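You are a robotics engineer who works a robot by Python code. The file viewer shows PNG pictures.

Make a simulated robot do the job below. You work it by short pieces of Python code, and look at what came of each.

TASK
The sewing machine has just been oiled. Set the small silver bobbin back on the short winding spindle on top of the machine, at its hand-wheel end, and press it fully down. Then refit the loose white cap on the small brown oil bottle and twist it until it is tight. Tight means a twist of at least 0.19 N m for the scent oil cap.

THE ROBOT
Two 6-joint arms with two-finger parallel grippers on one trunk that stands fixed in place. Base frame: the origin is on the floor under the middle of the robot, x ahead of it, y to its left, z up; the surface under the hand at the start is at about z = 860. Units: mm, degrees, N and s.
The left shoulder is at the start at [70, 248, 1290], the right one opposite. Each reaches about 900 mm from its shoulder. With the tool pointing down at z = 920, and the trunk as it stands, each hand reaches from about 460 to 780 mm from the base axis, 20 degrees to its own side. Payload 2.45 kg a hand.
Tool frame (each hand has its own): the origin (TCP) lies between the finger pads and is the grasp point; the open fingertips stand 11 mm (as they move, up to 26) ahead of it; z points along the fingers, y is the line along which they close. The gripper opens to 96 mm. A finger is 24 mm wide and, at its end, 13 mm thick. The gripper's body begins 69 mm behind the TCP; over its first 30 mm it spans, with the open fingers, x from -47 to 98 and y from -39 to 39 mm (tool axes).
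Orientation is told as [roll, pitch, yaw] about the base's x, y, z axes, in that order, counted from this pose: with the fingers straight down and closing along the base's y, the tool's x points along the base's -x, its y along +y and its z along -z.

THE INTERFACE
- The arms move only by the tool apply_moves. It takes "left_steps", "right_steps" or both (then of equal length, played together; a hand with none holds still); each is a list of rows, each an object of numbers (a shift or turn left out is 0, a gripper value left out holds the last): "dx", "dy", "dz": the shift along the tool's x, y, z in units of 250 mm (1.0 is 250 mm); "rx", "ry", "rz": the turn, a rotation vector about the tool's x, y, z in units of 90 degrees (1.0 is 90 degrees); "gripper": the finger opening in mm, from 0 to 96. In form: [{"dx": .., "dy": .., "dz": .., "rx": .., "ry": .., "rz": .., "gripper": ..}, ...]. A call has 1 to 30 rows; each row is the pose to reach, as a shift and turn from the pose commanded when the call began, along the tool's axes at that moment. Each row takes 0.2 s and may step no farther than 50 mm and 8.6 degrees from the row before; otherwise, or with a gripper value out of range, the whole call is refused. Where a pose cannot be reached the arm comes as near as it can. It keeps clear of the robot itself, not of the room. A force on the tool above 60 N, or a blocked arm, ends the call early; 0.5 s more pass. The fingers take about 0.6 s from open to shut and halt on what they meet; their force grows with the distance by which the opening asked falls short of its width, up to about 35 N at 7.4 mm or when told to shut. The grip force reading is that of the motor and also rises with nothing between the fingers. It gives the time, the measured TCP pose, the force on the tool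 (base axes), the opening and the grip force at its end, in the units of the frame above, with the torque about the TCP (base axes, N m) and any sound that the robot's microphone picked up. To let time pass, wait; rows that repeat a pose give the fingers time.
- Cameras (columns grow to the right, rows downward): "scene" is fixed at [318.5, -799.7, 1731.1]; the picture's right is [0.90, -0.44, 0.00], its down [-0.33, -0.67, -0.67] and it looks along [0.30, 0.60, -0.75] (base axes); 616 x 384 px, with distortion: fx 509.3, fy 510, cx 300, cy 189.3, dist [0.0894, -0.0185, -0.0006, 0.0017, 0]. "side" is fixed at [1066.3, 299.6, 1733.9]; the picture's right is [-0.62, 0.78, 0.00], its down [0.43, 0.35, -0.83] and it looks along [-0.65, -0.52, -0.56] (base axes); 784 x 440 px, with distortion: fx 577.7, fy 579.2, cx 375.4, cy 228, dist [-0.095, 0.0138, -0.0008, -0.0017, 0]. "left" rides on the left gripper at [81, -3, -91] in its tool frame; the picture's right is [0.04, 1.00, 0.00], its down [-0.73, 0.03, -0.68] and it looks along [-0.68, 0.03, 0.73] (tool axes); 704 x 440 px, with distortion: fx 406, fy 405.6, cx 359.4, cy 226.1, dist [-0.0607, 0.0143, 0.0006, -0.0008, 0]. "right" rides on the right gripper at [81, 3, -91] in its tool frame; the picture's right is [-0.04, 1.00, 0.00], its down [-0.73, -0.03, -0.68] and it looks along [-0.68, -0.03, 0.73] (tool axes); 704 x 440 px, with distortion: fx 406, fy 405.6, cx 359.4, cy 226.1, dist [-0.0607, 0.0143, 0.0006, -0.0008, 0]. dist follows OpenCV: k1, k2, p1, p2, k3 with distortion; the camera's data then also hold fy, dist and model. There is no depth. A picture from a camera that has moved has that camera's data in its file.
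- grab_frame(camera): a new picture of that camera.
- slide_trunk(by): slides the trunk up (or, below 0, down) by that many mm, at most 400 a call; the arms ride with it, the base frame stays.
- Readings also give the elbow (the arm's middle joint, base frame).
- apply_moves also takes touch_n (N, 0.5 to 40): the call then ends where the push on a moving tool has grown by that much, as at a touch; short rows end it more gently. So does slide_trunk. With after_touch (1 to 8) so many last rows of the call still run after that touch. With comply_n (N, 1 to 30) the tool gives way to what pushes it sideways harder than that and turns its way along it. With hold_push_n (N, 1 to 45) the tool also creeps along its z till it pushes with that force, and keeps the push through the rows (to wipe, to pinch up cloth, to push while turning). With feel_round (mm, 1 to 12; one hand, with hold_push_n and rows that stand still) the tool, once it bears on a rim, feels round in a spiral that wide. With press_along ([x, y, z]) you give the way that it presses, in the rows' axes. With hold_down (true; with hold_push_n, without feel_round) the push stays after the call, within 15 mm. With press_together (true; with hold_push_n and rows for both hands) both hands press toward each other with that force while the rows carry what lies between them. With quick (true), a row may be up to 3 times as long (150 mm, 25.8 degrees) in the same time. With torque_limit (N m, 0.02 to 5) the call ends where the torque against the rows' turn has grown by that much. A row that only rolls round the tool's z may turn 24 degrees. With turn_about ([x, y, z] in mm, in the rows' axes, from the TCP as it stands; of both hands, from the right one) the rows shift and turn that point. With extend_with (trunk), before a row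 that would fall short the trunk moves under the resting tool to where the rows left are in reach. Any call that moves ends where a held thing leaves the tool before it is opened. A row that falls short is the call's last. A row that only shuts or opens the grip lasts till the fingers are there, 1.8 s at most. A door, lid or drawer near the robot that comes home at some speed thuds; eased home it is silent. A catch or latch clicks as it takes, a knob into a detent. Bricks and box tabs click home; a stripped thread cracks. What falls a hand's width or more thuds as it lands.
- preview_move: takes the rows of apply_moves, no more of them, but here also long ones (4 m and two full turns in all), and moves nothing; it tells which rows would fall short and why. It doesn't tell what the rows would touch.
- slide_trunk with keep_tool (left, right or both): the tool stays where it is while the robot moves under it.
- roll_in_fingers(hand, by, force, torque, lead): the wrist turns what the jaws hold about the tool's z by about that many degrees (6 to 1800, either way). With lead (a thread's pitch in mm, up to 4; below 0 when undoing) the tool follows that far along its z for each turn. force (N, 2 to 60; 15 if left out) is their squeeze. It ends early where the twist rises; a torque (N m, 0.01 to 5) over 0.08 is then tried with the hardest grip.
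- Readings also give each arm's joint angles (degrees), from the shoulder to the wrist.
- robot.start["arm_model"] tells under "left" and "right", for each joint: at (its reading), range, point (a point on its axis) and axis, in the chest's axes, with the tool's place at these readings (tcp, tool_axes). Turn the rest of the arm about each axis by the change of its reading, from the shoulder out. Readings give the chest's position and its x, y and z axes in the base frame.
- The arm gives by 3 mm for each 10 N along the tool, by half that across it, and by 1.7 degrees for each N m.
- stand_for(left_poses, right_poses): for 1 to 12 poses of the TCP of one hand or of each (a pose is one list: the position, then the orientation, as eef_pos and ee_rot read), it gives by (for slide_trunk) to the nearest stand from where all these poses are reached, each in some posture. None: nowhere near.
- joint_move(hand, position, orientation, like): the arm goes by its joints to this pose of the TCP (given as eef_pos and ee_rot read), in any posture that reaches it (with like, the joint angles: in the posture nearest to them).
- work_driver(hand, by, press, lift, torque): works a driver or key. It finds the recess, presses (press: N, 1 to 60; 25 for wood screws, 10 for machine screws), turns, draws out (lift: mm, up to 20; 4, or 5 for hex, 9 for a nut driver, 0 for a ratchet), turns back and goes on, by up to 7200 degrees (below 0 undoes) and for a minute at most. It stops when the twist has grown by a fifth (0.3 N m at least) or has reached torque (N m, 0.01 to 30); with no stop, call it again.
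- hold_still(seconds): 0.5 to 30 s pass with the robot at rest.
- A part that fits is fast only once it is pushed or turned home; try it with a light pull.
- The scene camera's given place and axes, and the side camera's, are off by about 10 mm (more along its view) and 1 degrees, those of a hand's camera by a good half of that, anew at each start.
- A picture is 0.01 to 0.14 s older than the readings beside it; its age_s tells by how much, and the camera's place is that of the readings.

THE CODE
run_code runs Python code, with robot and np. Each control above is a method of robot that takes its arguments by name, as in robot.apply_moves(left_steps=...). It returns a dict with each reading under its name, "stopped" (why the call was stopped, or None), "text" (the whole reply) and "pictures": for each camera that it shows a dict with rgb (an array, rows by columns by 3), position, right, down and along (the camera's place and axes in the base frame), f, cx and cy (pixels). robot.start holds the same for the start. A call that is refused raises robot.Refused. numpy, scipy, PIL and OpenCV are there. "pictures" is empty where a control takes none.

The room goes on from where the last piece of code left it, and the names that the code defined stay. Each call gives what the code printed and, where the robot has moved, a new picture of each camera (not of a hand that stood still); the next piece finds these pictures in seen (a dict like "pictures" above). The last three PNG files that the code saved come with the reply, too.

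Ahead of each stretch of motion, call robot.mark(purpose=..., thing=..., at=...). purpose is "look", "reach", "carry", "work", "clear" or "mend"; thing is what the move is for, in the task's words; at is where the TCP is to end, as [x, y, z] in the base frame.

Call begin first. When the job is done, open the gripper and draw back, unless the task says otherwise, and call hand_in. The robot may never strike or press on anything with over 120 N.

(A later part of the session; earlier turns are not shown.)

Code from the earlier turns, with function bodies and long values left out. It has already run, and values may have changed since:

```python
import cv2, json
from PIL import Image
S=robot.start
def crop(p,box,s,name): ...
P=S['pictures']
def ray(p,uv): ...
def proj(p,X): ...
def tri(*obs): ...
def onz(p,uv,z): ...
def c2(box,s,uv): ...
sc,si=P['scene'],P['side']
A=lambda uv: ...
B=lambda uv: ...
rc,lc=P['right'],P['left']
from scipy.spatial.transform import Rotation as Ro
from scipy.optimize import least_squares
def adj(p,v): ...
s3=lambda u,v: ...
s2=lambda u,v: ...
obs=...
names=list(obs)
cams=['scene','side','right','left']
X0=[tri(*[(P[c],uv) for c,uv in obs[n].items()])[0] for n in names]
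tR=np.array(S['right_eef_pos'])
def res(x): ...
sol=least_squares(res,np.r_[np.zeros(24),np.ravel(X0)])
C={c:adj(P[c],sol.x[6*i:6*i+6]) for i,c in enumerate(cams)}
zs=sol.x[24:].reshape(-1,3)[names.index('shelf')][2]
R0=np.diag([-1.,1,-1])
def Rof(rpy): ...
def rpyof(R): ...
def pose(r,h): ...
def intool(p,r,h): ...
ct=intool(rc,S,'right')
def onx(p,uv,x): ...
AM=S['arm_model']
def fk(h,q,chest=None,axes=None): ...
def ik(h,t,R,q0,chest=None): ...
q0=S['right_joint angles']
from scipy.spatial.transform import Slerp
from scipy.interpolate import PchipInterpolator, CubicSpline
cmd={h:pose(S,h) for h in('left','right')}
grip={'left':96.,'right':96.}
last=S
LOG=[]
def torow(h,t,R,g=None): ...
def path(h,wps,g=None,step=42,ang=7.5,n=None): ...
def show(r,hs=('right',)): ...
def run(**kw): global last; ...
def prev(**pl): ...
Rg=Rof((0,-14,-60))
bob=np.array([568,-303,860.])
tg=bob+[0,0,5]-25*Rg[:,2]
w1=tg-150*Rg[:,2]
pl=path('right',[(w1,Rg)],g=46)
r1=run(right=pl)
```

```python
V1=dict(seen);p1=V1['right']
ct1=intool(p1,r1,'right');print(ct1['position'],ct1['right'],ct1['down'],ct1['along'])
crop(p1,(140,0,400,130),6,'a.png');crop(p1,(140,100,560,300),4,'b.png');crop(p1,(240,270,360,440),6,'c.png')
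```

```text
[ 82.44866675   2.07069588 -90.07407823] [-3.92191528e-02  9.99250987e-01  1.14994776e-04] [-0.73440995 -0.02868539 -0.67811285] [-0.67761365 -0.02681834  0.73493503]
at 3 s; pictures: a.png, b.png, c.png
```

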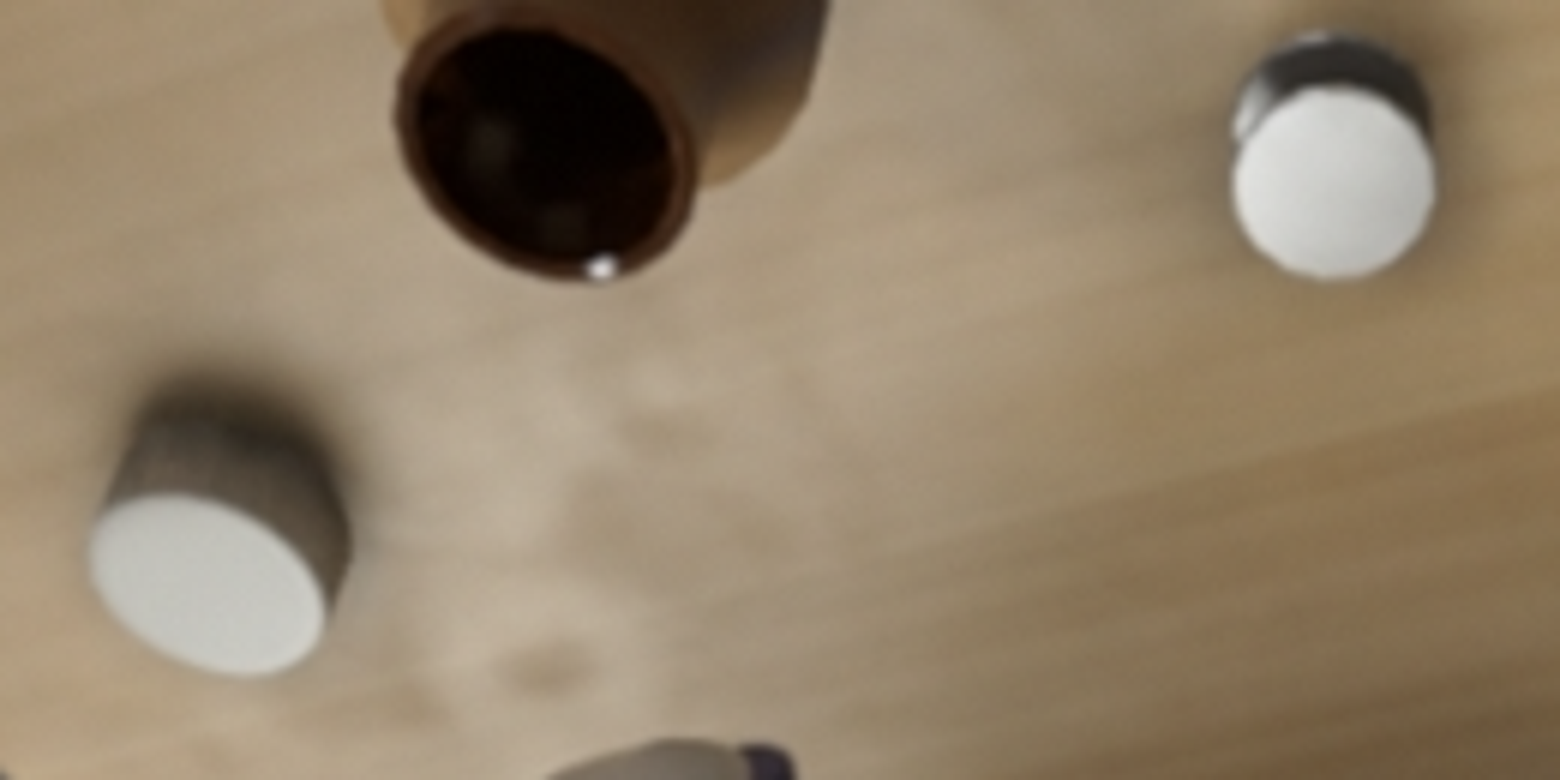

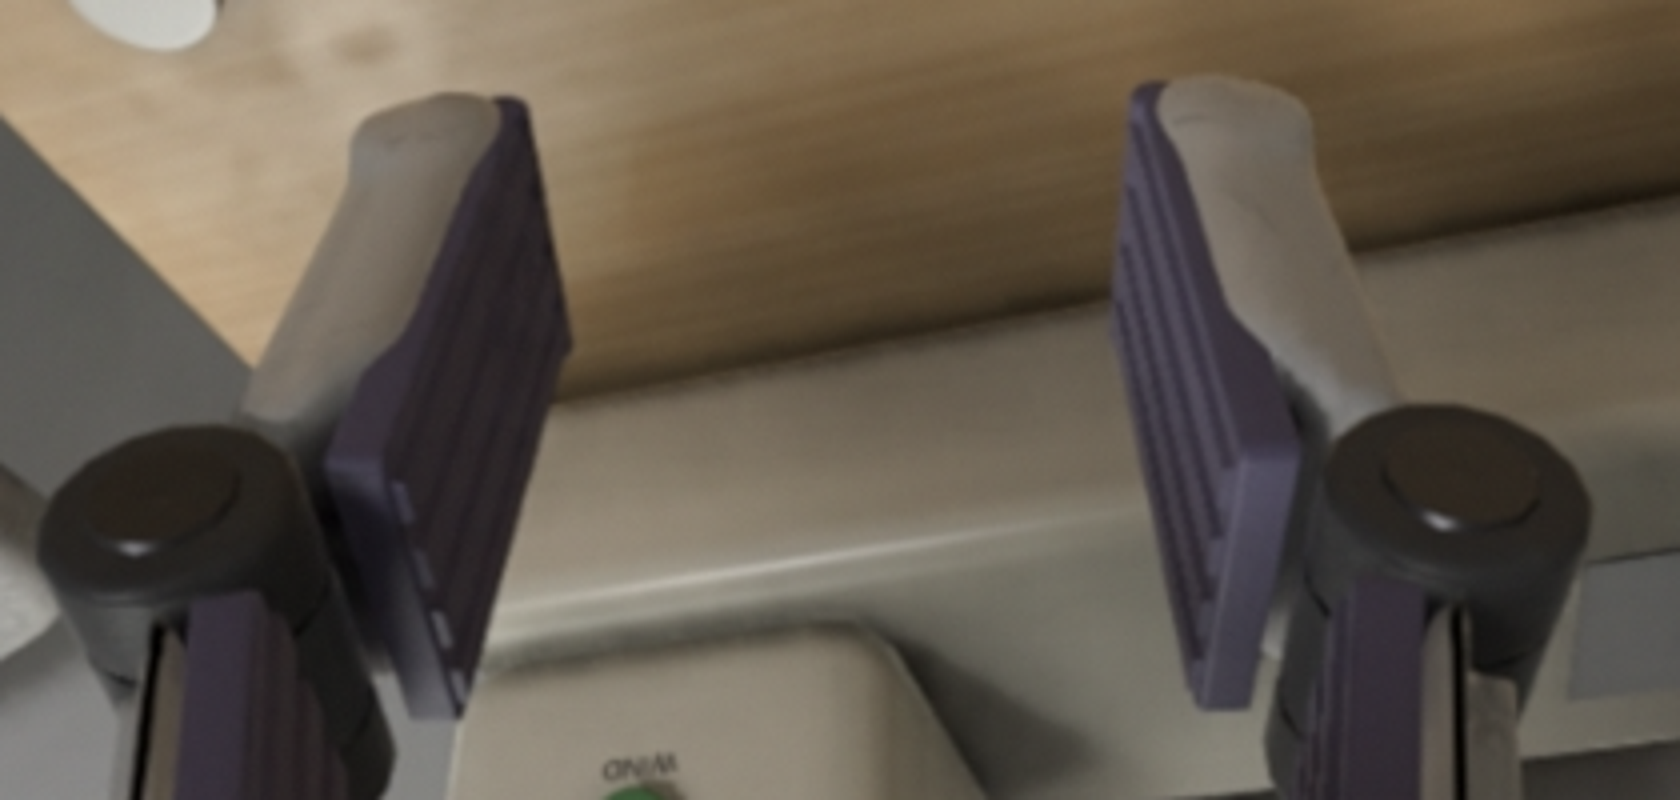

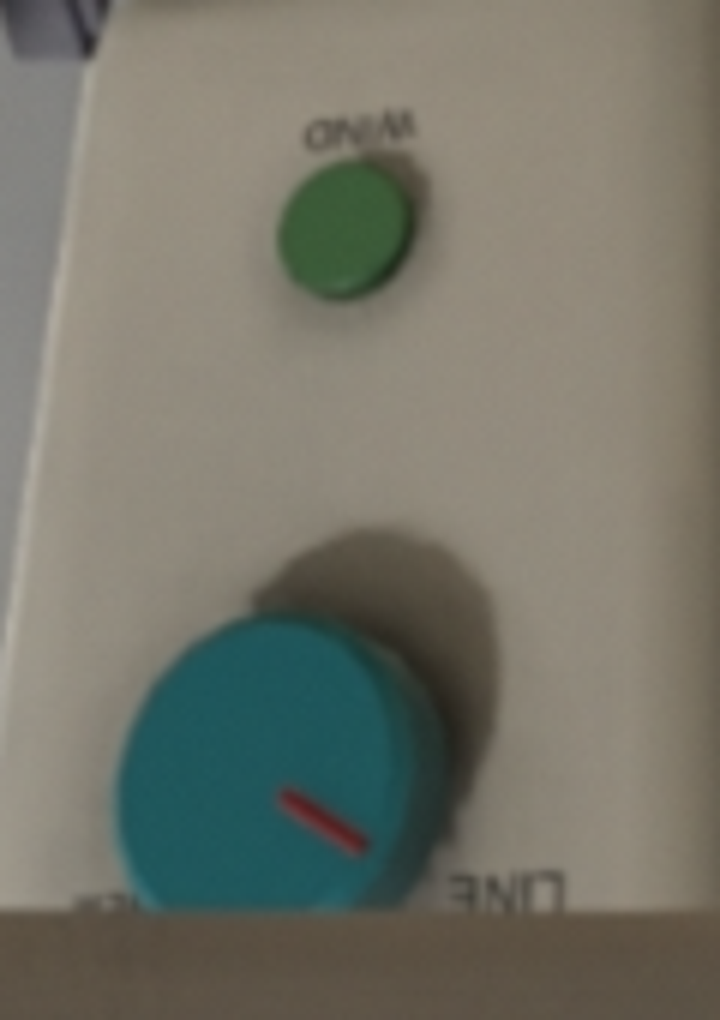

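```python
nom={'right':dict(position=np.array([81,3,-91.]),right=np.array([-.0393,.9992,0]),down=np.array([-.7335,-.0286,-.679]),along=np.array([-.6786,-.0269,.734])),
     'left':dict(position=np.array([81,-3,-91.]),right=np.array([.0393,.9992,0]),down=np.array([-.7335,.0286,-.679]),along=np.array([-.6786,.0269,.734]))}
for h in nom: nom[h].update({k:P[h][k] for k in('f','fy','cx','cy','dist')})
def world(ct,t,R):
    q=dict(ct);q['position']=t+R@ct['position']
    for k in('right','down','along'):q[k]=R@ct[k]
    return q
views={'r0':pose(S,'right'),'r1':pose(r1,'right')}
for n in obs:
    if 'right' in obs[n]: obs[n]['r0']=obs[n].pop('right')
    obs[n].pop('left',None)
a1=lambda u,v:c2((140,0),6,(u,v));b1=lambda u,v:c2((140,100),4,(u,v));c1=lambda u,v:c2((240,270),6,(u,v))
obs['mouth']['r1']=a1(546,144);obs['cap']['r1']=a1(208,584);obs['bob']['r1']=a1(1335,182);obs['btn']['r1']=c1(341,228)
obs['mark']={'r1':c1(322,820),'r0':s2(201,110)}
fing=[(46.5,dict(tn=(b1(528,103),b1(1132,90)),tf=(b1(572,348),b1(1112,328)),bn=(b1(383,462),b1(1240,452)),bf=(b1(460,717),b1(1198,708))))]
def BA(extra=None,verbose=True):
    global C,CT,XP
    names=list(obs);vs=list(views)
    def cams(x):
        ct=adj(nom['right'],x[12:18]);D={'scene':adj(sc,x[:6]),'side':adj(si,x[6:12])}
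        for i,v in enumerate(vs):
            e=x[22+6*i:28+6*i];D[v]=world(ct,views[v][0]+e[:3],Ro.from_rotvec(np.radians(e[3:])).as_matrix()@views[v][1])
        return ct,D
    k0=22+6*len(vs);x0=np.zeros(k0);x0[18:22]=[11,24,11,-18]
    _,D=cams(x0);X0=[tri(*[(D[c],uv) for c,uv in obs[n].items()])[0] for n in names]
    def res(x):
        ct,D=cams(x);r=[]
        for i,k in enumerate((1,1,.55)): r+=list(x[6*i:6*i+3]/(8*k))+list(x[6*i+3:6*i+6]/(.7*k))
        for i in range(len(vs)): r+=list(x[22+6*i:25+6*i]/.35)+list(x[25+6*i:28+6*i]/.08)
        X=dict(zip(names,x[k0:].reshape(-1,3)))
        for n in names:
            for c,uv in obs[n].items(): r+=list((proj(D[c],X[n])-uv)/(1.5 if n.startswith('cl') else .5))
        r.append((X['tc'][2]-860)/3)
        a,zt,ab,zb=x[18:22]
        for w,F in fing:
            for k,(xx,zz) in dict(tn=(a,zt),tf=(-a,zt),bn=(ab,zb),bf=(-ab,zb)).items():
                for sgn,uv in zip((-1,1),F[k]): r+=list((proj(ct,[xx,sgn*w/2,zz])-uv)/2)
        if extra: r+=extra(X,ct,D)
        return np.array(r)
    s=least_squares(res,np.r_[x0,np.ravel(X0)],loss='soft_l1',f_scale=2)
    CT,D=cams(s.x);C.update(D);XP=dict(zip(names,s.x[k0:].reshape(-1,3)))
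    sd=np.sqrt(np.diag(np.linalg.pinv(s.jac.T@s.jac)))
    print('cost',s.cost,'\n',s.x[:18].reshape(3,6).round(2),'\nsd hand',sd[12:18].round(2),'pad',s.x[18:22].round(1))
    for i,n in enumerate(names):print(n,XP[n].round(1),sd[k0+3*i:k0+3*i+3].round(1))
    return s
s=BA();print(s.fun[-16:].round(1))
```

```text
cost 13.950716789224604 
 [[ -5.51   6.01  -0.99   0.2    0.65   0.34]
 [  3.57   0.59   1.41  -0.1   -0.49  -0.22]
 [-11.34   2.94   1.03   0.2    0.02  -0.54]] 
sd hand [0.83 0.59 2.79 0.21 0.18 0.3 ] pad [ 11.1  18.4  11.  -22.5]
mouth [ 504.3 -295.2  937.4] [0.7 1.3 2.5]
cap [ 481.3 -407.8  876. ] [1.2 1.8 2.5]
bob [ 574.1 -304.   874.9] [0.7 1.4 2.7]
tc [ 302.8 -310.2  860. ] [1.8 2.2 2.5]
disk [ 664.7 -537.1 1114.8] [1.7 2.3 2.8]
pin [ 774.2 -448.4 1172.2] [2.  2.6 3. ]
shelf [ 668.3 -594.  1356.2] [2.8 3.4 3.2]
cl1 [770.4 106.5 877.3] [ 9.9 14.  19.1]
cl2 [975.2 -93.2 873.9] [ 9.2  5.9 11.6]
btn [ 612.8 -492.9  976.2] [1.3 2.  2.6]
mark [ 611.  -475.9 1056.5] [1.3 1.7 2.6]
[-1.6 -0.   1.4 -0.4 -1.1 -0.9  1.3  0.1  1.   0.6 -1.2 -0.2  1.3  0.5
 -1.   0.1]
at 3 s; pictures: none, as the robot has not moved
```

```python
crop(rc,(0,140,220,340),6,'a.png');crop(rc,(484,130,704,330),6,'b.png');crop(rc,(55,15,145,85),10,'c.png')
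```

```text
at 3 s; pictures: a.png, b.png, c.png
```

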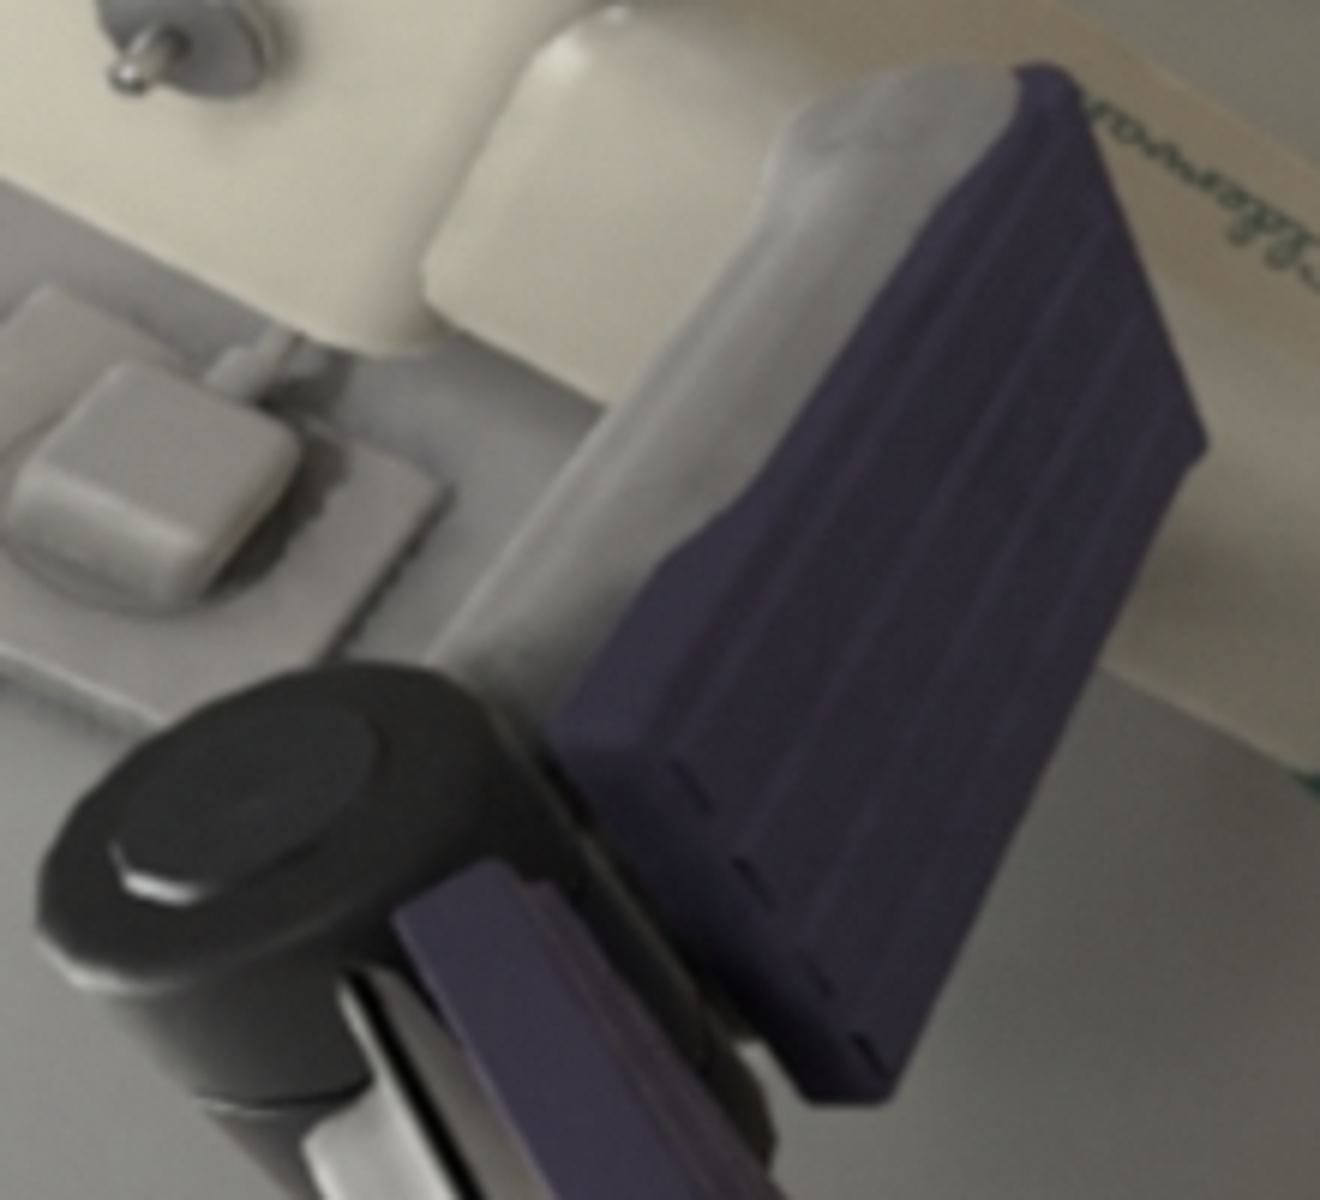

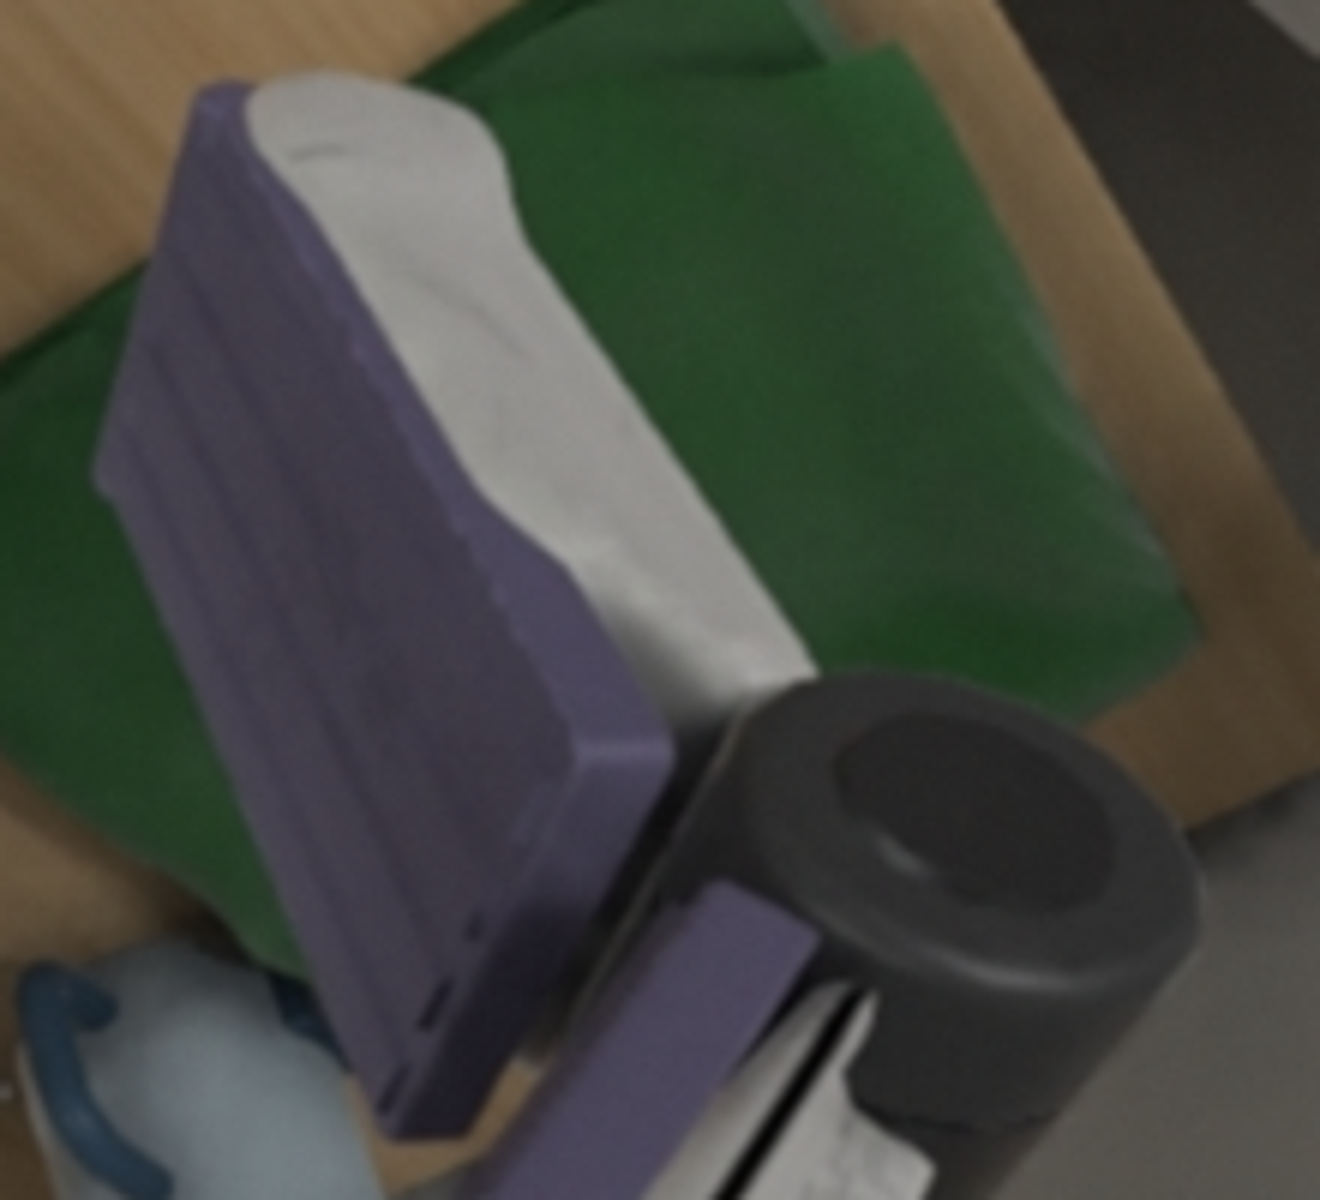

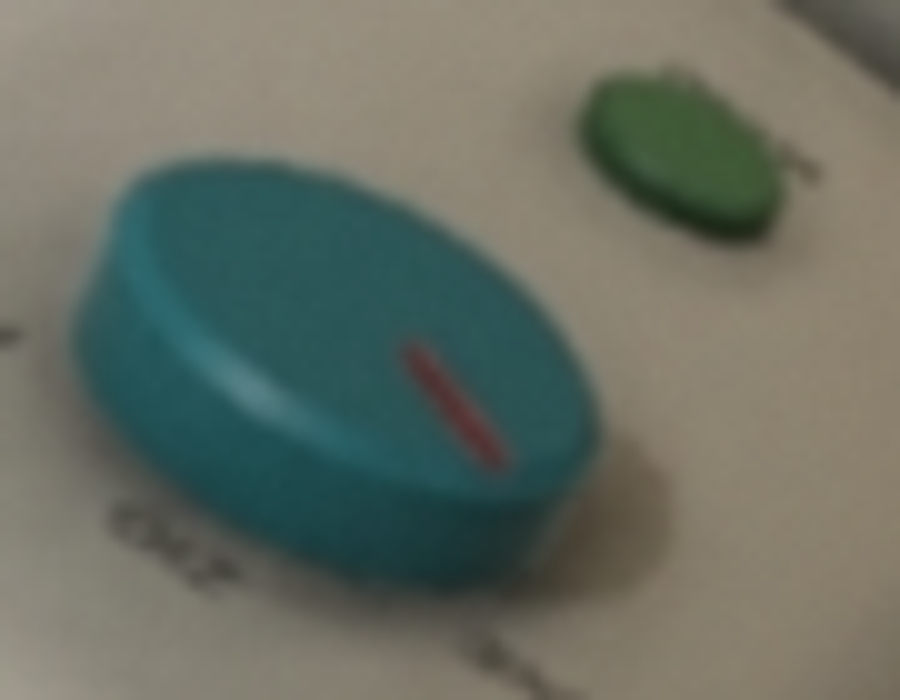

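```python
fa=lambda u,v:c2((0,140),6,(u,v));fb=lambda u,v:c2((484,130),6,(u,v));fc=lambda u,v:c2((55,15),10,(u,v))
fing=[(96.,dict(tn=(fa(1066,70),fb(200,92)),tf=(fa(1210,445),fb(92,475)),bn=(fa(648,745),fb(580,750)),bf=(fa(888,1105),fb(388,1140)),kn=(fa(247,797),fb(975,812)))),
      (46.5,dict(tn=(b1(528,103),b1(1132,90)),tf=(b1(572,345),b1(1112,325)),bn=(b1(383,462),b1(1240,452)),bf=(b1(460,717),b1(1198,708)),kn=(b1(163,499),b1(1462,478))))]
obs['btn']['r0']=fc(684,148);obs['mark']['r0']=fc(455,408)
def BA(extra=None):
    global C,CT,XP
    names=list(obs);vs=list(views);nf=len(fing);k1=27+nf;k0=k1+6*len(vs)
    def cams(x):
        ct=adj(nom['right'],x[12:18]);D={'scene':adj(sc,x[:6]),'side':adj(si,x[6:12])}
        for i,v in enumerate(vs):
            e=x[k1+6*i:k1+6+6*i];D[v]=world(ct,views[v][0]+e[:3],Ro.from_rotvec(np.radians(e[3:])).as_matrix()@views[v][1])
        return ct,D
    x0=np.zeros(k0);x0[18:27]=[11,11,41,0,0,15,9,48,0];x0[27:k1]=20
    _,D=cams(x0);X0=[tri(*[(D[c],uv) for c,uv in obs[n].items()])[0] for n in names]
    def res(x):
        ct,D=cams(x);r=[]
        for i,k in enumerate((1,1,.55)): r+=list(x[6*i:6*i+3]/(8*k))+list(x[6*i+3:6*i+6]/(.7*k))
        for i in range(len(vs)): r+=list(x[k1+6*i:k1+3+6*i]/.35)+list(x[k1+3+6*i:k1+6+6*i]/.08)
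        X=dict(zip(names,x[k0:].reshape(-1,3)))
        for n in names:
            for c,uv in obs[n].items(): r+=list((proj(D[c],X[n])-uv)/(1.5 if n.startswith('cl') else .5))
        r.append((X['tc'][2]-860)/3)
        a,ab,Lp,d1,d2,xk,yk,zk,_=x[18:27];r+=[(x[27]-10.5)/1,x[26]]
        for (w,F),zt in zip(fing,x[27:k1]):
            for k,(xx,dy,zz) in dict(tn=(a,d1,zt),tf=(-a,d1,zt),bn=(ab,d2,zt-Lp),bf=(-ab,d2,zt-Lp),kn=(xk,yk,zt-zk)).items():
                if k in F:
                    for sgn,uv in zip((-1,1),F[k]): r+=list((proj(ct,[xx,sgn*(w/2+dy),zz])-uv)/1.2)
        if extra: r+=extra(X,ct,D)
        return np.array(r)
    s=least_squares(res,np.r_[x0,np.ravel(X0)],loss='soft_l1',f_scale=2)
    CT,D=cams(s.x);C.update(D);XP=dict(zip(names,s.x[k0:].reshape(-1,3)))
    sd=np.sqrt(np.diag(np.linalg.pinv(s.jac.T@s.jac)))
    print('cost',s.cost,'\n',s.x[:18].reshape(3,6).round(2),'\nsd hand',sd[12:18].round(2),'pad',s.x[18:k1].round(1))
    for i,n in enumerate(names):print(n,XP[n].round(1),sd[k0+3*i:k0+3*i+3].round(1))
    return s
np.set_printoptions(suppress=True,linewidth=150)
s=BA();print(s.fun[-40:].round(1))
zb=XP['bob'][2];print('bobbin dia',np.linalg.norm(onz(C['r1'],a1(1234,182),zb)-onz(C['r1'],a1(1436,182),zb)))
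```

```text
cost 12.215745629779654 
 [[-5.44  5.28 -3.06  0.32  0.64  0.44]
 [ 2.33  3.62  1.92 -0.07 -0.53 -0.14]
 [-7.92  2.77  3.15  0.16 -0.27 -0.77]] 
sd hand [0.54 0.42 1.14 0.14 0.16 0.17] pad [11.7 11.4 42.1  0.1  1.6 13.  12.9 46.3 -0.  10.3 24.4]
mouth [ 503.5 -293.4  935.6] [0.6 1.1 1.8]
cap [ 481.1 -406.3  874.4] [0.9 1.5 1.8]
bob [ 573.4 -302.2  873.2] [0.7 1.1 2. ]
tc [ 302.1 -308.7  858.5] [1.6 1.8 2.2]
disk [ 664.2 -536.  1113.4] [1.1 1.9 1.6]
pin [ 773.8 -447.1 1170.8] [1.7 2.2 2. ]
shelf [ 667.7 -593.4 1355. ] [2.1 3.1 2.2]
cl1 [768.2 107.8 877.5] [ 9.9 13.7 18.8]
cl2 [974.9 -90.4 873.1] [ 9.2  5.4 11.1]
btn [ 613.  -491.3  974.8] [0.9 1.6 1.4]
mark [ 611.2 -475.5 1054.8] [0.8 1.4 1.3]
[ 0.4  0.7 -0.5  0.  -0.2 -0.2  0.4 -0.4 -1.  -0.9 -0.2  0.7 -0.1 -0.  -0.5 -0.5  0.5  0.8  0.5 -0.3 -0.3 -0.4  0.2 -0.5  0.1 -0.5 -0.1  1.6  0.2
  0.8  0.3 -0.2  0.6  0.2  0.  -0.1 -0.1 -0.1 -0.1 -0.4]
bobbin dia 20.08830505542968
at 3 s; pictures: none, as the robot has not moved
```

```python
def bobgrasp(b,zt,h=4.6,xo=2):
    tip=np.array([b[0],b[1],zt+h])
    u=Rg[:,0].copy();u[2]=0;u/=np.linalg.norm(u)
    return tip-u*(xo+1)-25.8*Rg[:,2]
tg=bobgrasp(XP['bob'],860.5);w2=tg-35*Rg[:,2];print(tg,w2)
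robot.mark(purpose='reach',thing='small silver bobbin',at=tg.round().tolist())
r2=run(right=path('right',[(w2,Rg)],g=38,step=32))
```

```text
[ 571.81845807 -299.43805906  890.13362974] [ 567.5848249  -292.10519131  924.09398016]
t: 4.8
left_eef_pos: [563.8, 248.2, 1322.3]
left_ee_rot: [0.0, 0.1, 0.0]
left_contact_force: [0.6, 0.2, 0.0]
left_moment: [-0.02, 0.0, 0.02]
left_width: 95.9
left_finger_force: 0.1
left_joint angles: [155.0, 0.0, 0.0, 86.7, 0.0, -68.2, 0.0]
left_elbow: [254.2, 247.9, 1615.1]
right_eef_pos: [567.2, -294.8, 923.0]
right_ee_rot: [-0.4, -14.0, -60.0]
right_contact_force: [-0.3, 0.0, -0.1]
right_moment: [-0.02, -0.01, 0.0]
right_width: 39.0
right_finger_force: 0.1
right_joint angles: [114.4, 0.3, 0.0, 98.8, -55.6, -14.9, 113.7]
right_elbow: [425.6, -252.3, 1416.5]
right joints allow a turn about the tool's z of: [60.0, -290.0]
trunk travel left (down, up): [-774.0, 66.0]
chest position: [5.7, 0.0, 1290.0]
chest axes: [[1.0, 0.0, -0.0042], [0.0, 1.0, 0.0001], [0.0042, -0.0001, 1.0]]
at 5 s; pictures: scene, right, side
```

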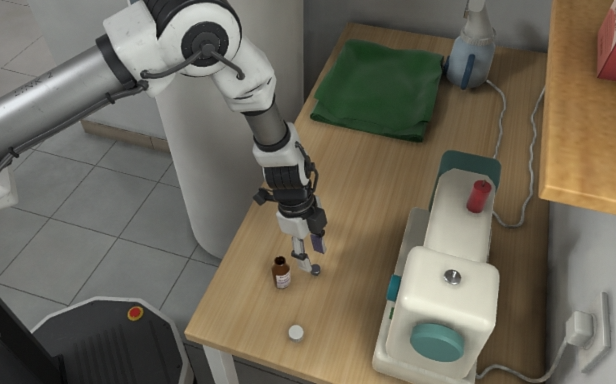

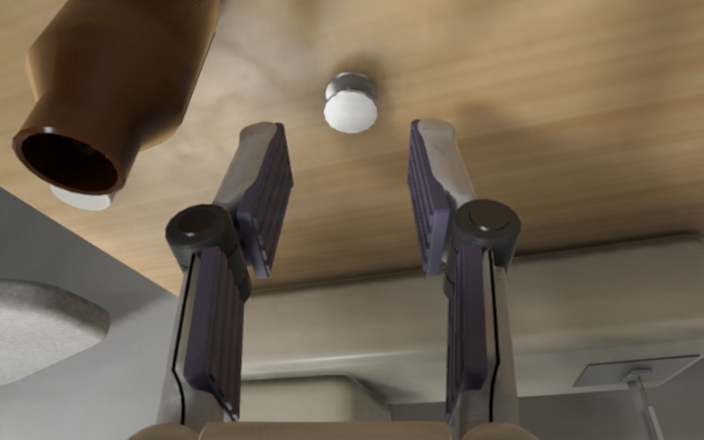

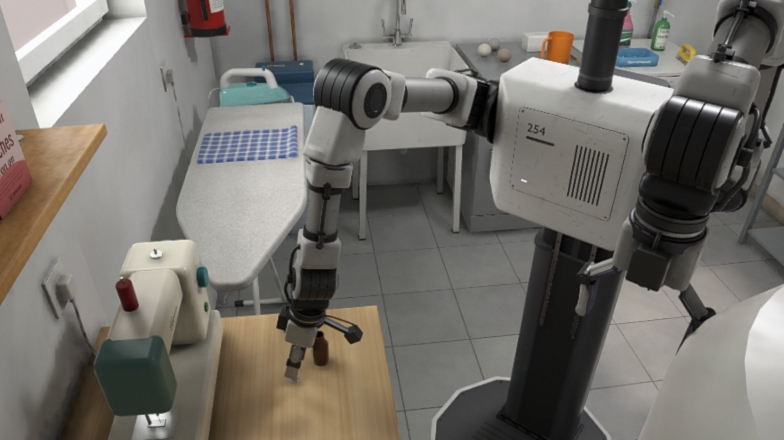

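```python
V2=dict(seen);g=robot.grab_frame(camera='right');print(g['text']);p2=g['pictures']['right']
crop(p2,(310,60,390,140),12,'a.png');crop(p2,(0,100,160,220),8,'b.png');crop(p2,(140,100,560,300),4,'c.png')
print(np.abs(p2['rgb'].astype(float)-V2['right']['rgb']).mean())
```

```text
taken
3.5172100981404957
at 5 s; pictures: a.png, b.png, c.png
```

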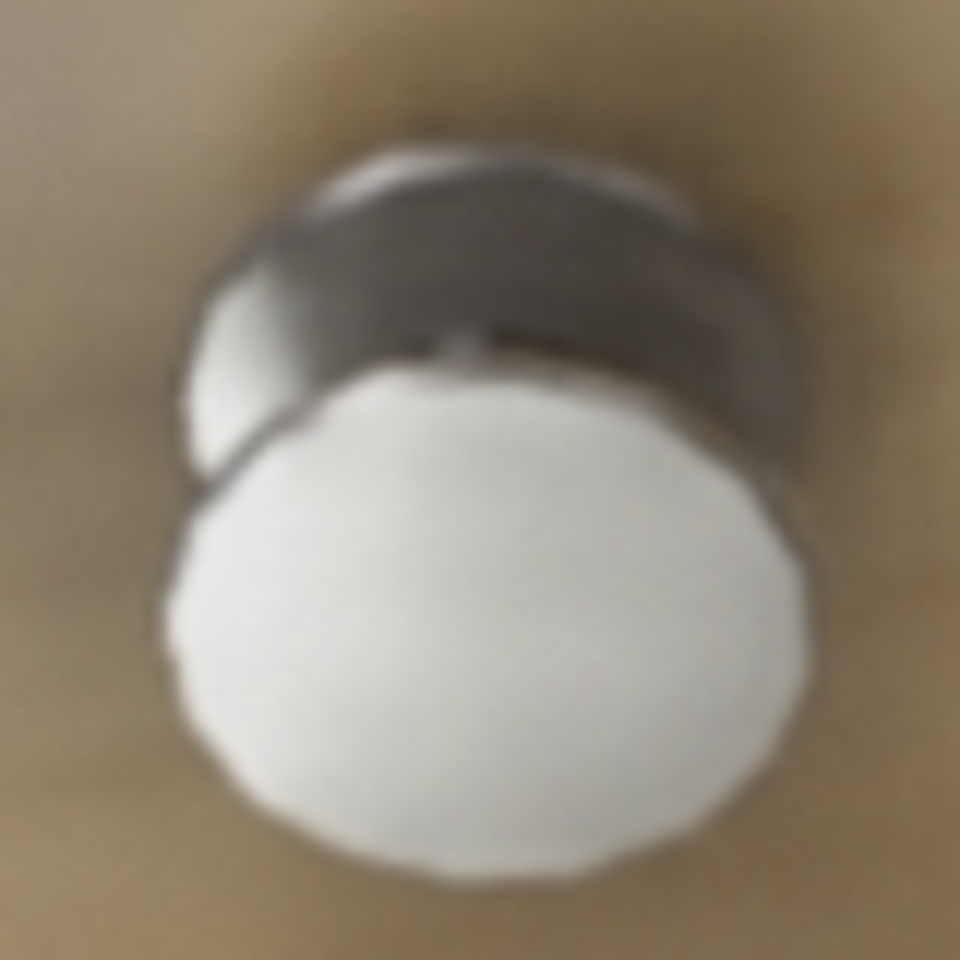

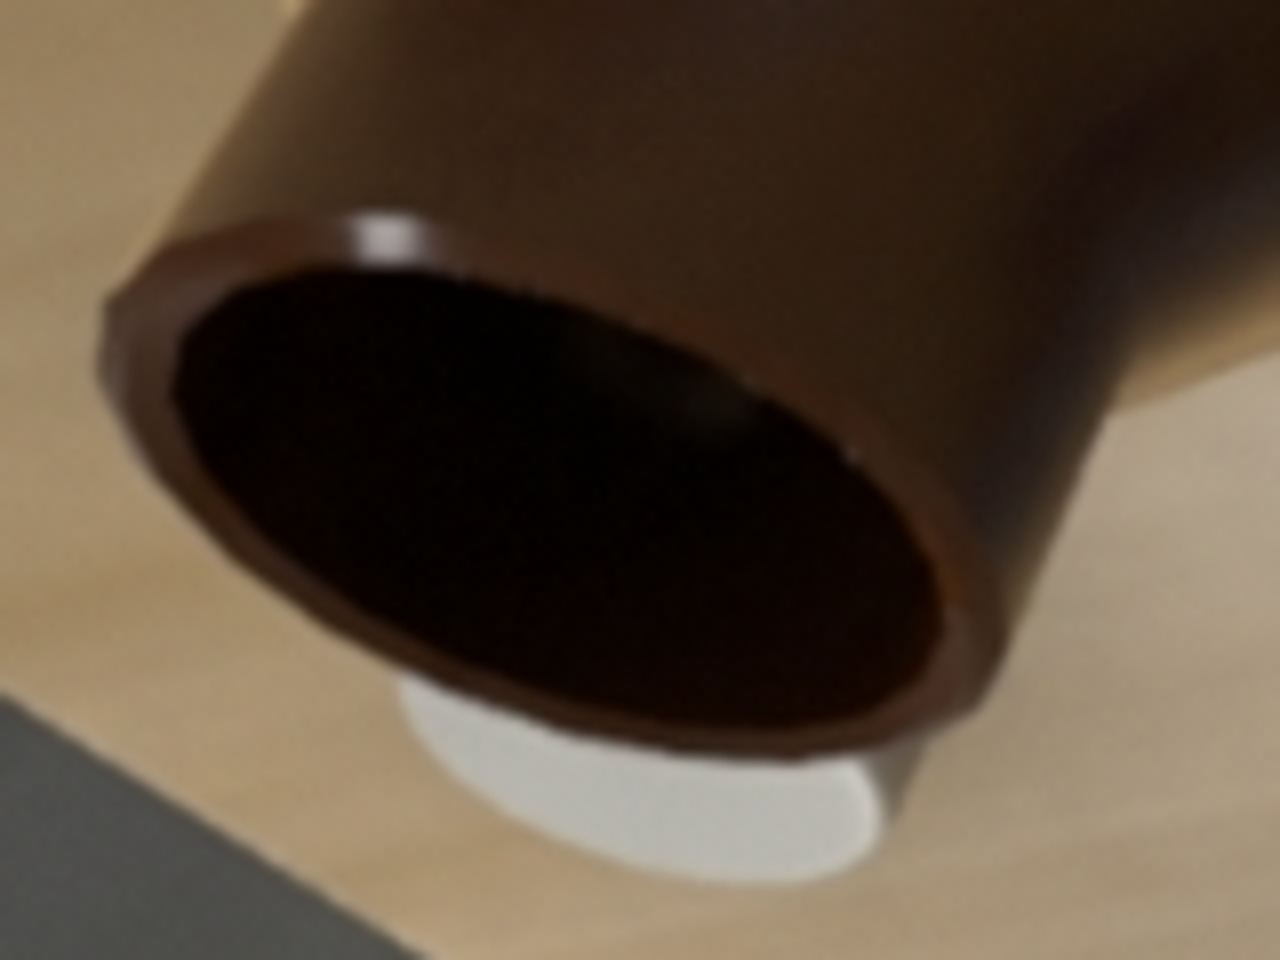

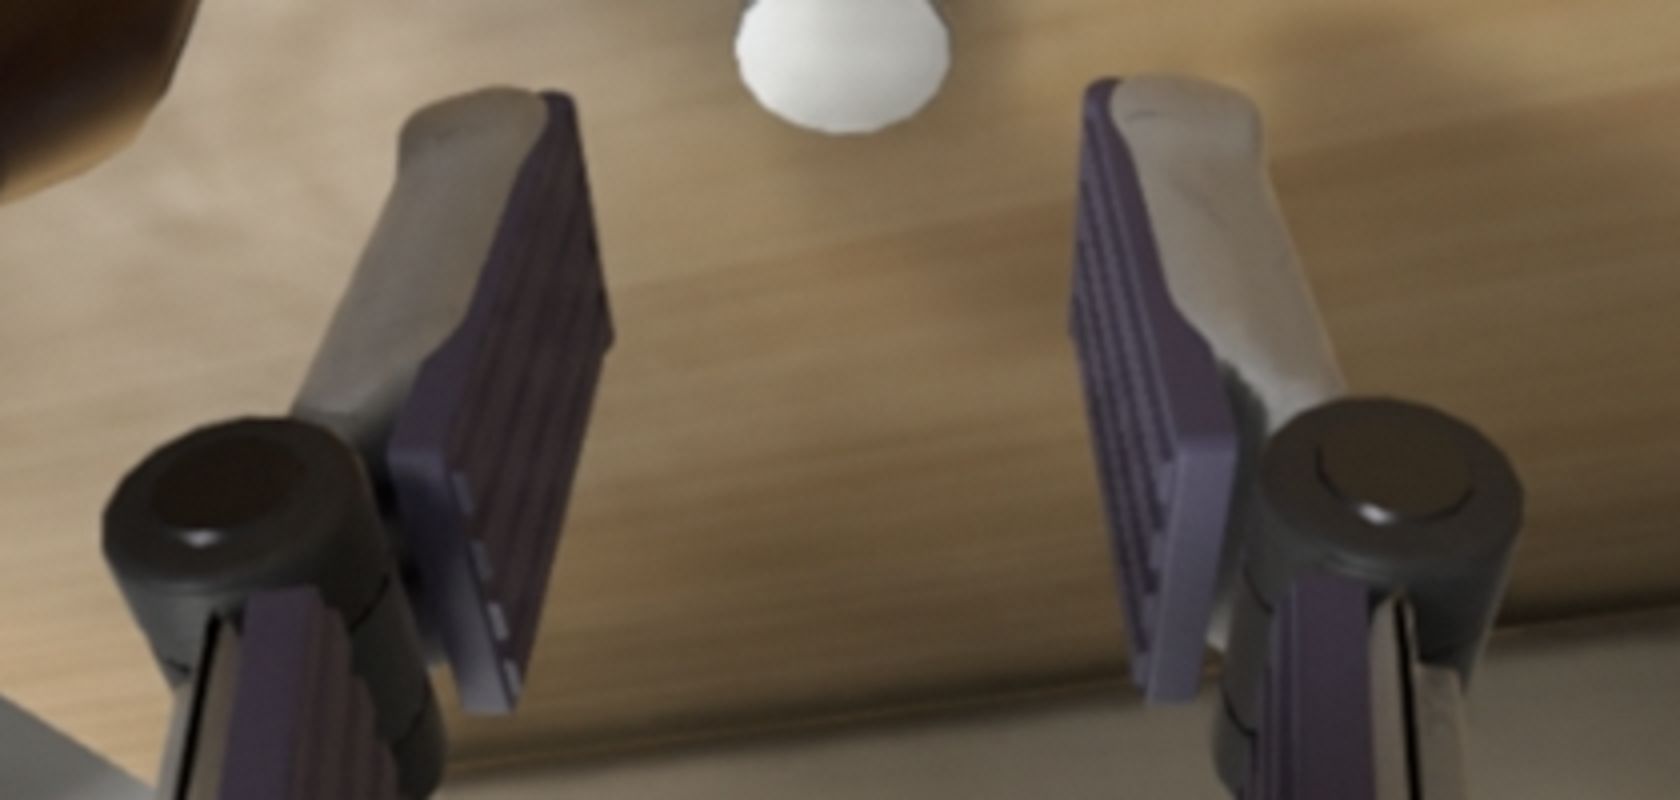

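```python
a2=lambda u,v:c2((310,60),12,(u,v));b2=lambda u,v:c2((0,100),8,(u,v))
views['r2']=pose(r2,'right')
fing.append((39.,dict(tn=(b1(572,97),b1(1087,86)),tf=(b1(614,340),b1(1068,322)),bn=(b1(441,453),b1(1178,443)),bf=(b1(515,713),b1(1146,703)),kn=(b1(228,489),b1(1395,469)))))
def onzz(p,uv,z):
    o,d=ray(p,uv);return o+d*(z-o[2])/d[2]
def circ(p,pts,z):
    Q=np.array([onzz(p,uv,z)[:2] for uv in pts])
    s=least_squares(lambda x:np.linalg.norm(Q-x[:2],axis=1)-x[2],np.r_[Q.mean(0),10])
    return np.r_[s.x[:2],z],s.x[2],s.fun.std()
bt2=[a2(*p) for p in[(168,620),(182,700),(250,800),(350,857),(460,882),(580,877),(700,825),(785,730),(810,650),(802,580),(745,480),(640,408),(530,382),(390,378),(290,430),(195,525)]]
bb2=[a2(*p) for p in[(400,147),(520,145),(640,175),(740,240),(795,340),(320,195),(215,280),(180,380)]]
mi2=[b2(*p) for p in[(172,385),(200,325),(310,272),(430,272),(560,300),(700,358),(820,440),(910,530),(943,620),(920,680),(830,722),(700,722),(560,692),(400,625),(270,530),(200,450)]]
mo2=[b2(*p) for p in[(98,360),(105,300),(165,245),(280,212),(130,440),(230,555),(400,668),(600,742),(800,763),(900,745),(975,705),(1003,640)]]
D2=world(CT,*views['r2'])
obs['bob']['r2']=proj(D2,circ(D2,bt2,873)[0]);obs['mouth']['r2']=proj(D2,circ(D2,mi2,935.6)[0])
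s=BA()
zb=XP['bob'][2];cb,rb,_=circ(C['r2'],bt2,zb);print(cb,rb)
print('r1 dia',np.linalg.norm(onzz(C['r1'],a1(1234,182),zb)-onzz(C['r1'],a1(1436,182),zb)))
for dz in(9,10,11,12,13):print(dz,np.mean([np.linalg.norm(onzz(C['r2'],uv,zb-dz)[:2]-cb[:2]) for uv in bb2]))
print(circ(C['r2'],mi2,XP['mouth'][2]),circ(C['r2'],mo2,XP['mouth'][2]))
t,R=views['r2'];print('mouth in tool at grasp',Rg.T@(XP['mouth']-tg))
print(intool(p2,r2,'right')['position'],intool(V2['right'],r2,'right')['position'])
```

```text
cost 21.343667963249686 
 [[-6.58  4.37 -1.94  0.28  0.62  0.45]
 [ 2.69  4.12  1.99 -0.17 -0.54 -0.19]
 [-7.34  3.22  2.81  0.3  -0.36 -0.63]] 
sd hand [0.45 0.35 1.07 0.12 0.14 0.14] pad [11.7 11.6 42.2  0.3  1.9 13.2 13.2 46.5  0.  10.3 24.6 25.2]
mouth [ 503.  -294.4  935. ] [0.4 0.8 1.1]
cap [ 480.1 -407.4  874.7] [0.7 1.2 1.4]
bob [ 572.5 -303.3  873.9] [0.5 0.9 1.4]
tc [ 301.2 -309.7  858.6] [1.4 1.7 1.9]
disk [ 663.4 -537.2 1114.2] [1.  1.7 1.6]
pin [ 773.1 -448.1 1171.5] [1.6 2.1 1.9]
shelf [ 666.7 -594.5 1356.1] [2.1 3.  2.1]
cl1 [766.6 103.3 881.5] [ 9.5 13.1 18.1]
cl2 [972.6 -93.4 876.3] [ 9.   5.1 10.8]
btn [ 612.2 -492.5  975.6] [0.8 1.4 1.3]
mark [ 610.4 -476.3 1055.8] [0.7 1.2 1.2]
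[ 572.36903365 -303.43888634  873.87973399] 10.083763847821215
r1 dia 20.116440121901682
9 11.098910761563637
10 10.603855592868667
11 10.137089897542102
12 9.701053160638496
13 9.298179206332563
(array([ 503.03316434, -294.33913692,  935.01231608]), np.float64(8.932981945291013), np.float64(0.10315425935571682)) (array([ 502.93558472, -294.40606815,  935.01231608]), np.float64(10.684471462066494), np.float64(0.11091994291766366))
mouth in tool at grasp [ 26.7940697  -57.04188425 -52.9330977 ]
[ 83.31096447   4.67868799 -89.96078633] [ 83.31096447   4.67868799 -89.96078633]
at 5 s; pictures: none, as the robot has not moved
```

```python
tg=bobgrasp(cb,862.3,h=4.4,xo=1.5);off=views['r2'][0]-cmd['right'][0];print(tg,off)
robot.mark(purpose='reach',thing='small silver bobbin',at=tg.round().tolist())
r3=run(right=path('right',[(tg-.6*off,Rg)],g=32,n=5),touch_n=4)
if not r3['stopped'] and np.linalg.norm(pose(r3,'right')[0]-tg)<2.5:
    r4=run(right=[(*cmd['right'],0)])
```

```text
[ 570.4982412  -300.19857876  891.73362974] [-0.3848249  -2.69480869 -1.09398016]
t: 7.1
left_eef_pos: [564.0, 248.2, 1322.2]
left_ee_rot: [0.0, 0.1, 0.0]
left_contact_force: [0.2, 0.5, -0.5]
left_moment: [0.0, 0.02, 0.03]
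left_width: 95.9
left_finger_force: 0.1
left_joint angles: [155.0, 0.0, 0.0, 86.6, 0.0, -68.2, 0.0]
left_elbow: [254.2, 247.9, 1615.1]
right_eef_pos: [571.1, -296.8, 893.6]
right_ee_rot: [0.0, -14.0, -59.9]
right_contact_force: [-0.4, 0.8, 0.3]
right_moment: [0.0, -0.03, 0.01]
right_width: 33.3
right_finger_force: 0.2
right_joint angles: [110.2, 0.9, 0.0, 95.8, -61.2, -14.1, 118.9]
right_elbow: [432.6, -253.3, 1392.5]
right joints allow a turn about the tool's z of: [50.0, -290.0]
trunk travel left (down, up): [-774.0, 66.0]
chest position: [4.6, 0.5, 1289.9]
chest axes: [[1.0, 0.0, -0.0042], [0.0, 1.0, 0.0001], [0.0042, -0.0001, 1.0]]
at 7 s; pictures: scene, right, side
```

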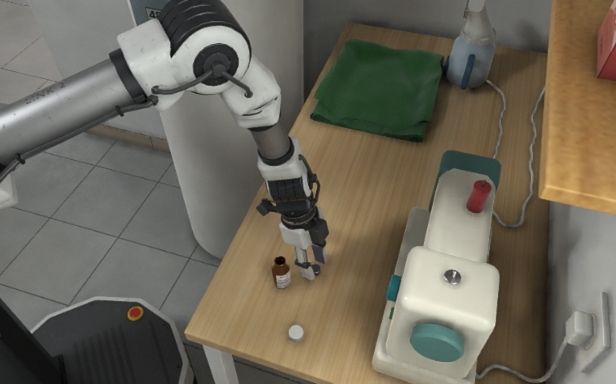

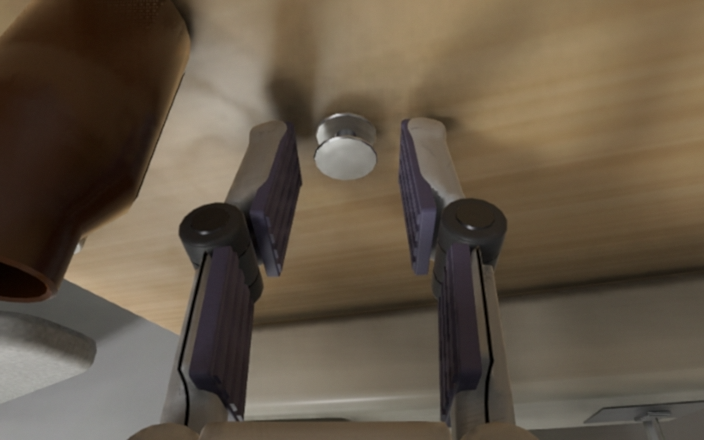

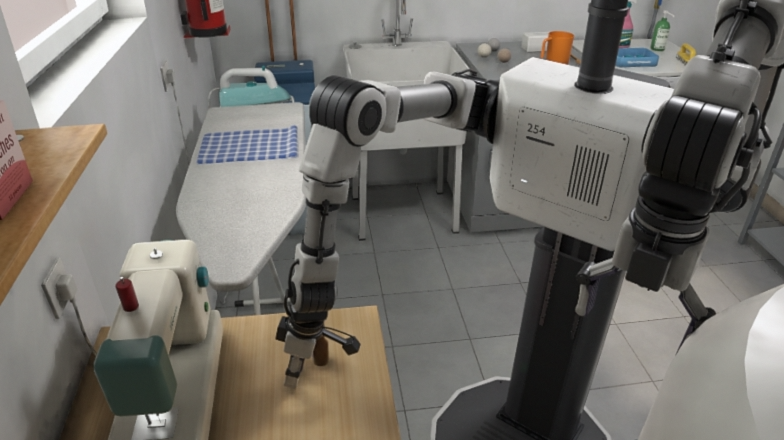

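```python
V3=dict(seen);p3=V3['right'];views['r3']=pose(r3,'right')
def overlay(p,cam,circles,box,s,name):
    im=np.array(Image.fromarray(p['rgb']).crop(box).resize(((box[2]-box[0])*s,(box[3]-box[1])*s),Image.BICUBIC))
    th=np.linspace(0,2*np.pi,48)
    for c,r in circles:
        for uv in proj(cam,np.array(c)+r*np.c_[np.cos(th),np.sin(th),0*th]):
            cv2.circle(im,(int((uv[0]-box[0]+.5)*s),int((uv[1]-box[1]+.5)*s)),2,(255,0,0),-1)
    Image.fromarray(im).save(name)
D3=world(CT,*views['r3'])
overlay(p3,D3,[(cb,rb),(cb-[0,0,11.2],rb)],(280,100,420,200),10,'a.png')
t,R=views['r3'];print(R.T@(cb-t),R.T@(cb-[0,0,11.2]-t),cmd['right'][0])
```

```text
[-1.4197963  -2.23156651 20.6779699 ] [ 1.28972893 -2.23156651 31.54528204] [ 570.72913614 -298.58169355  892.39001783]
at 7 s; pictures: a.png
```

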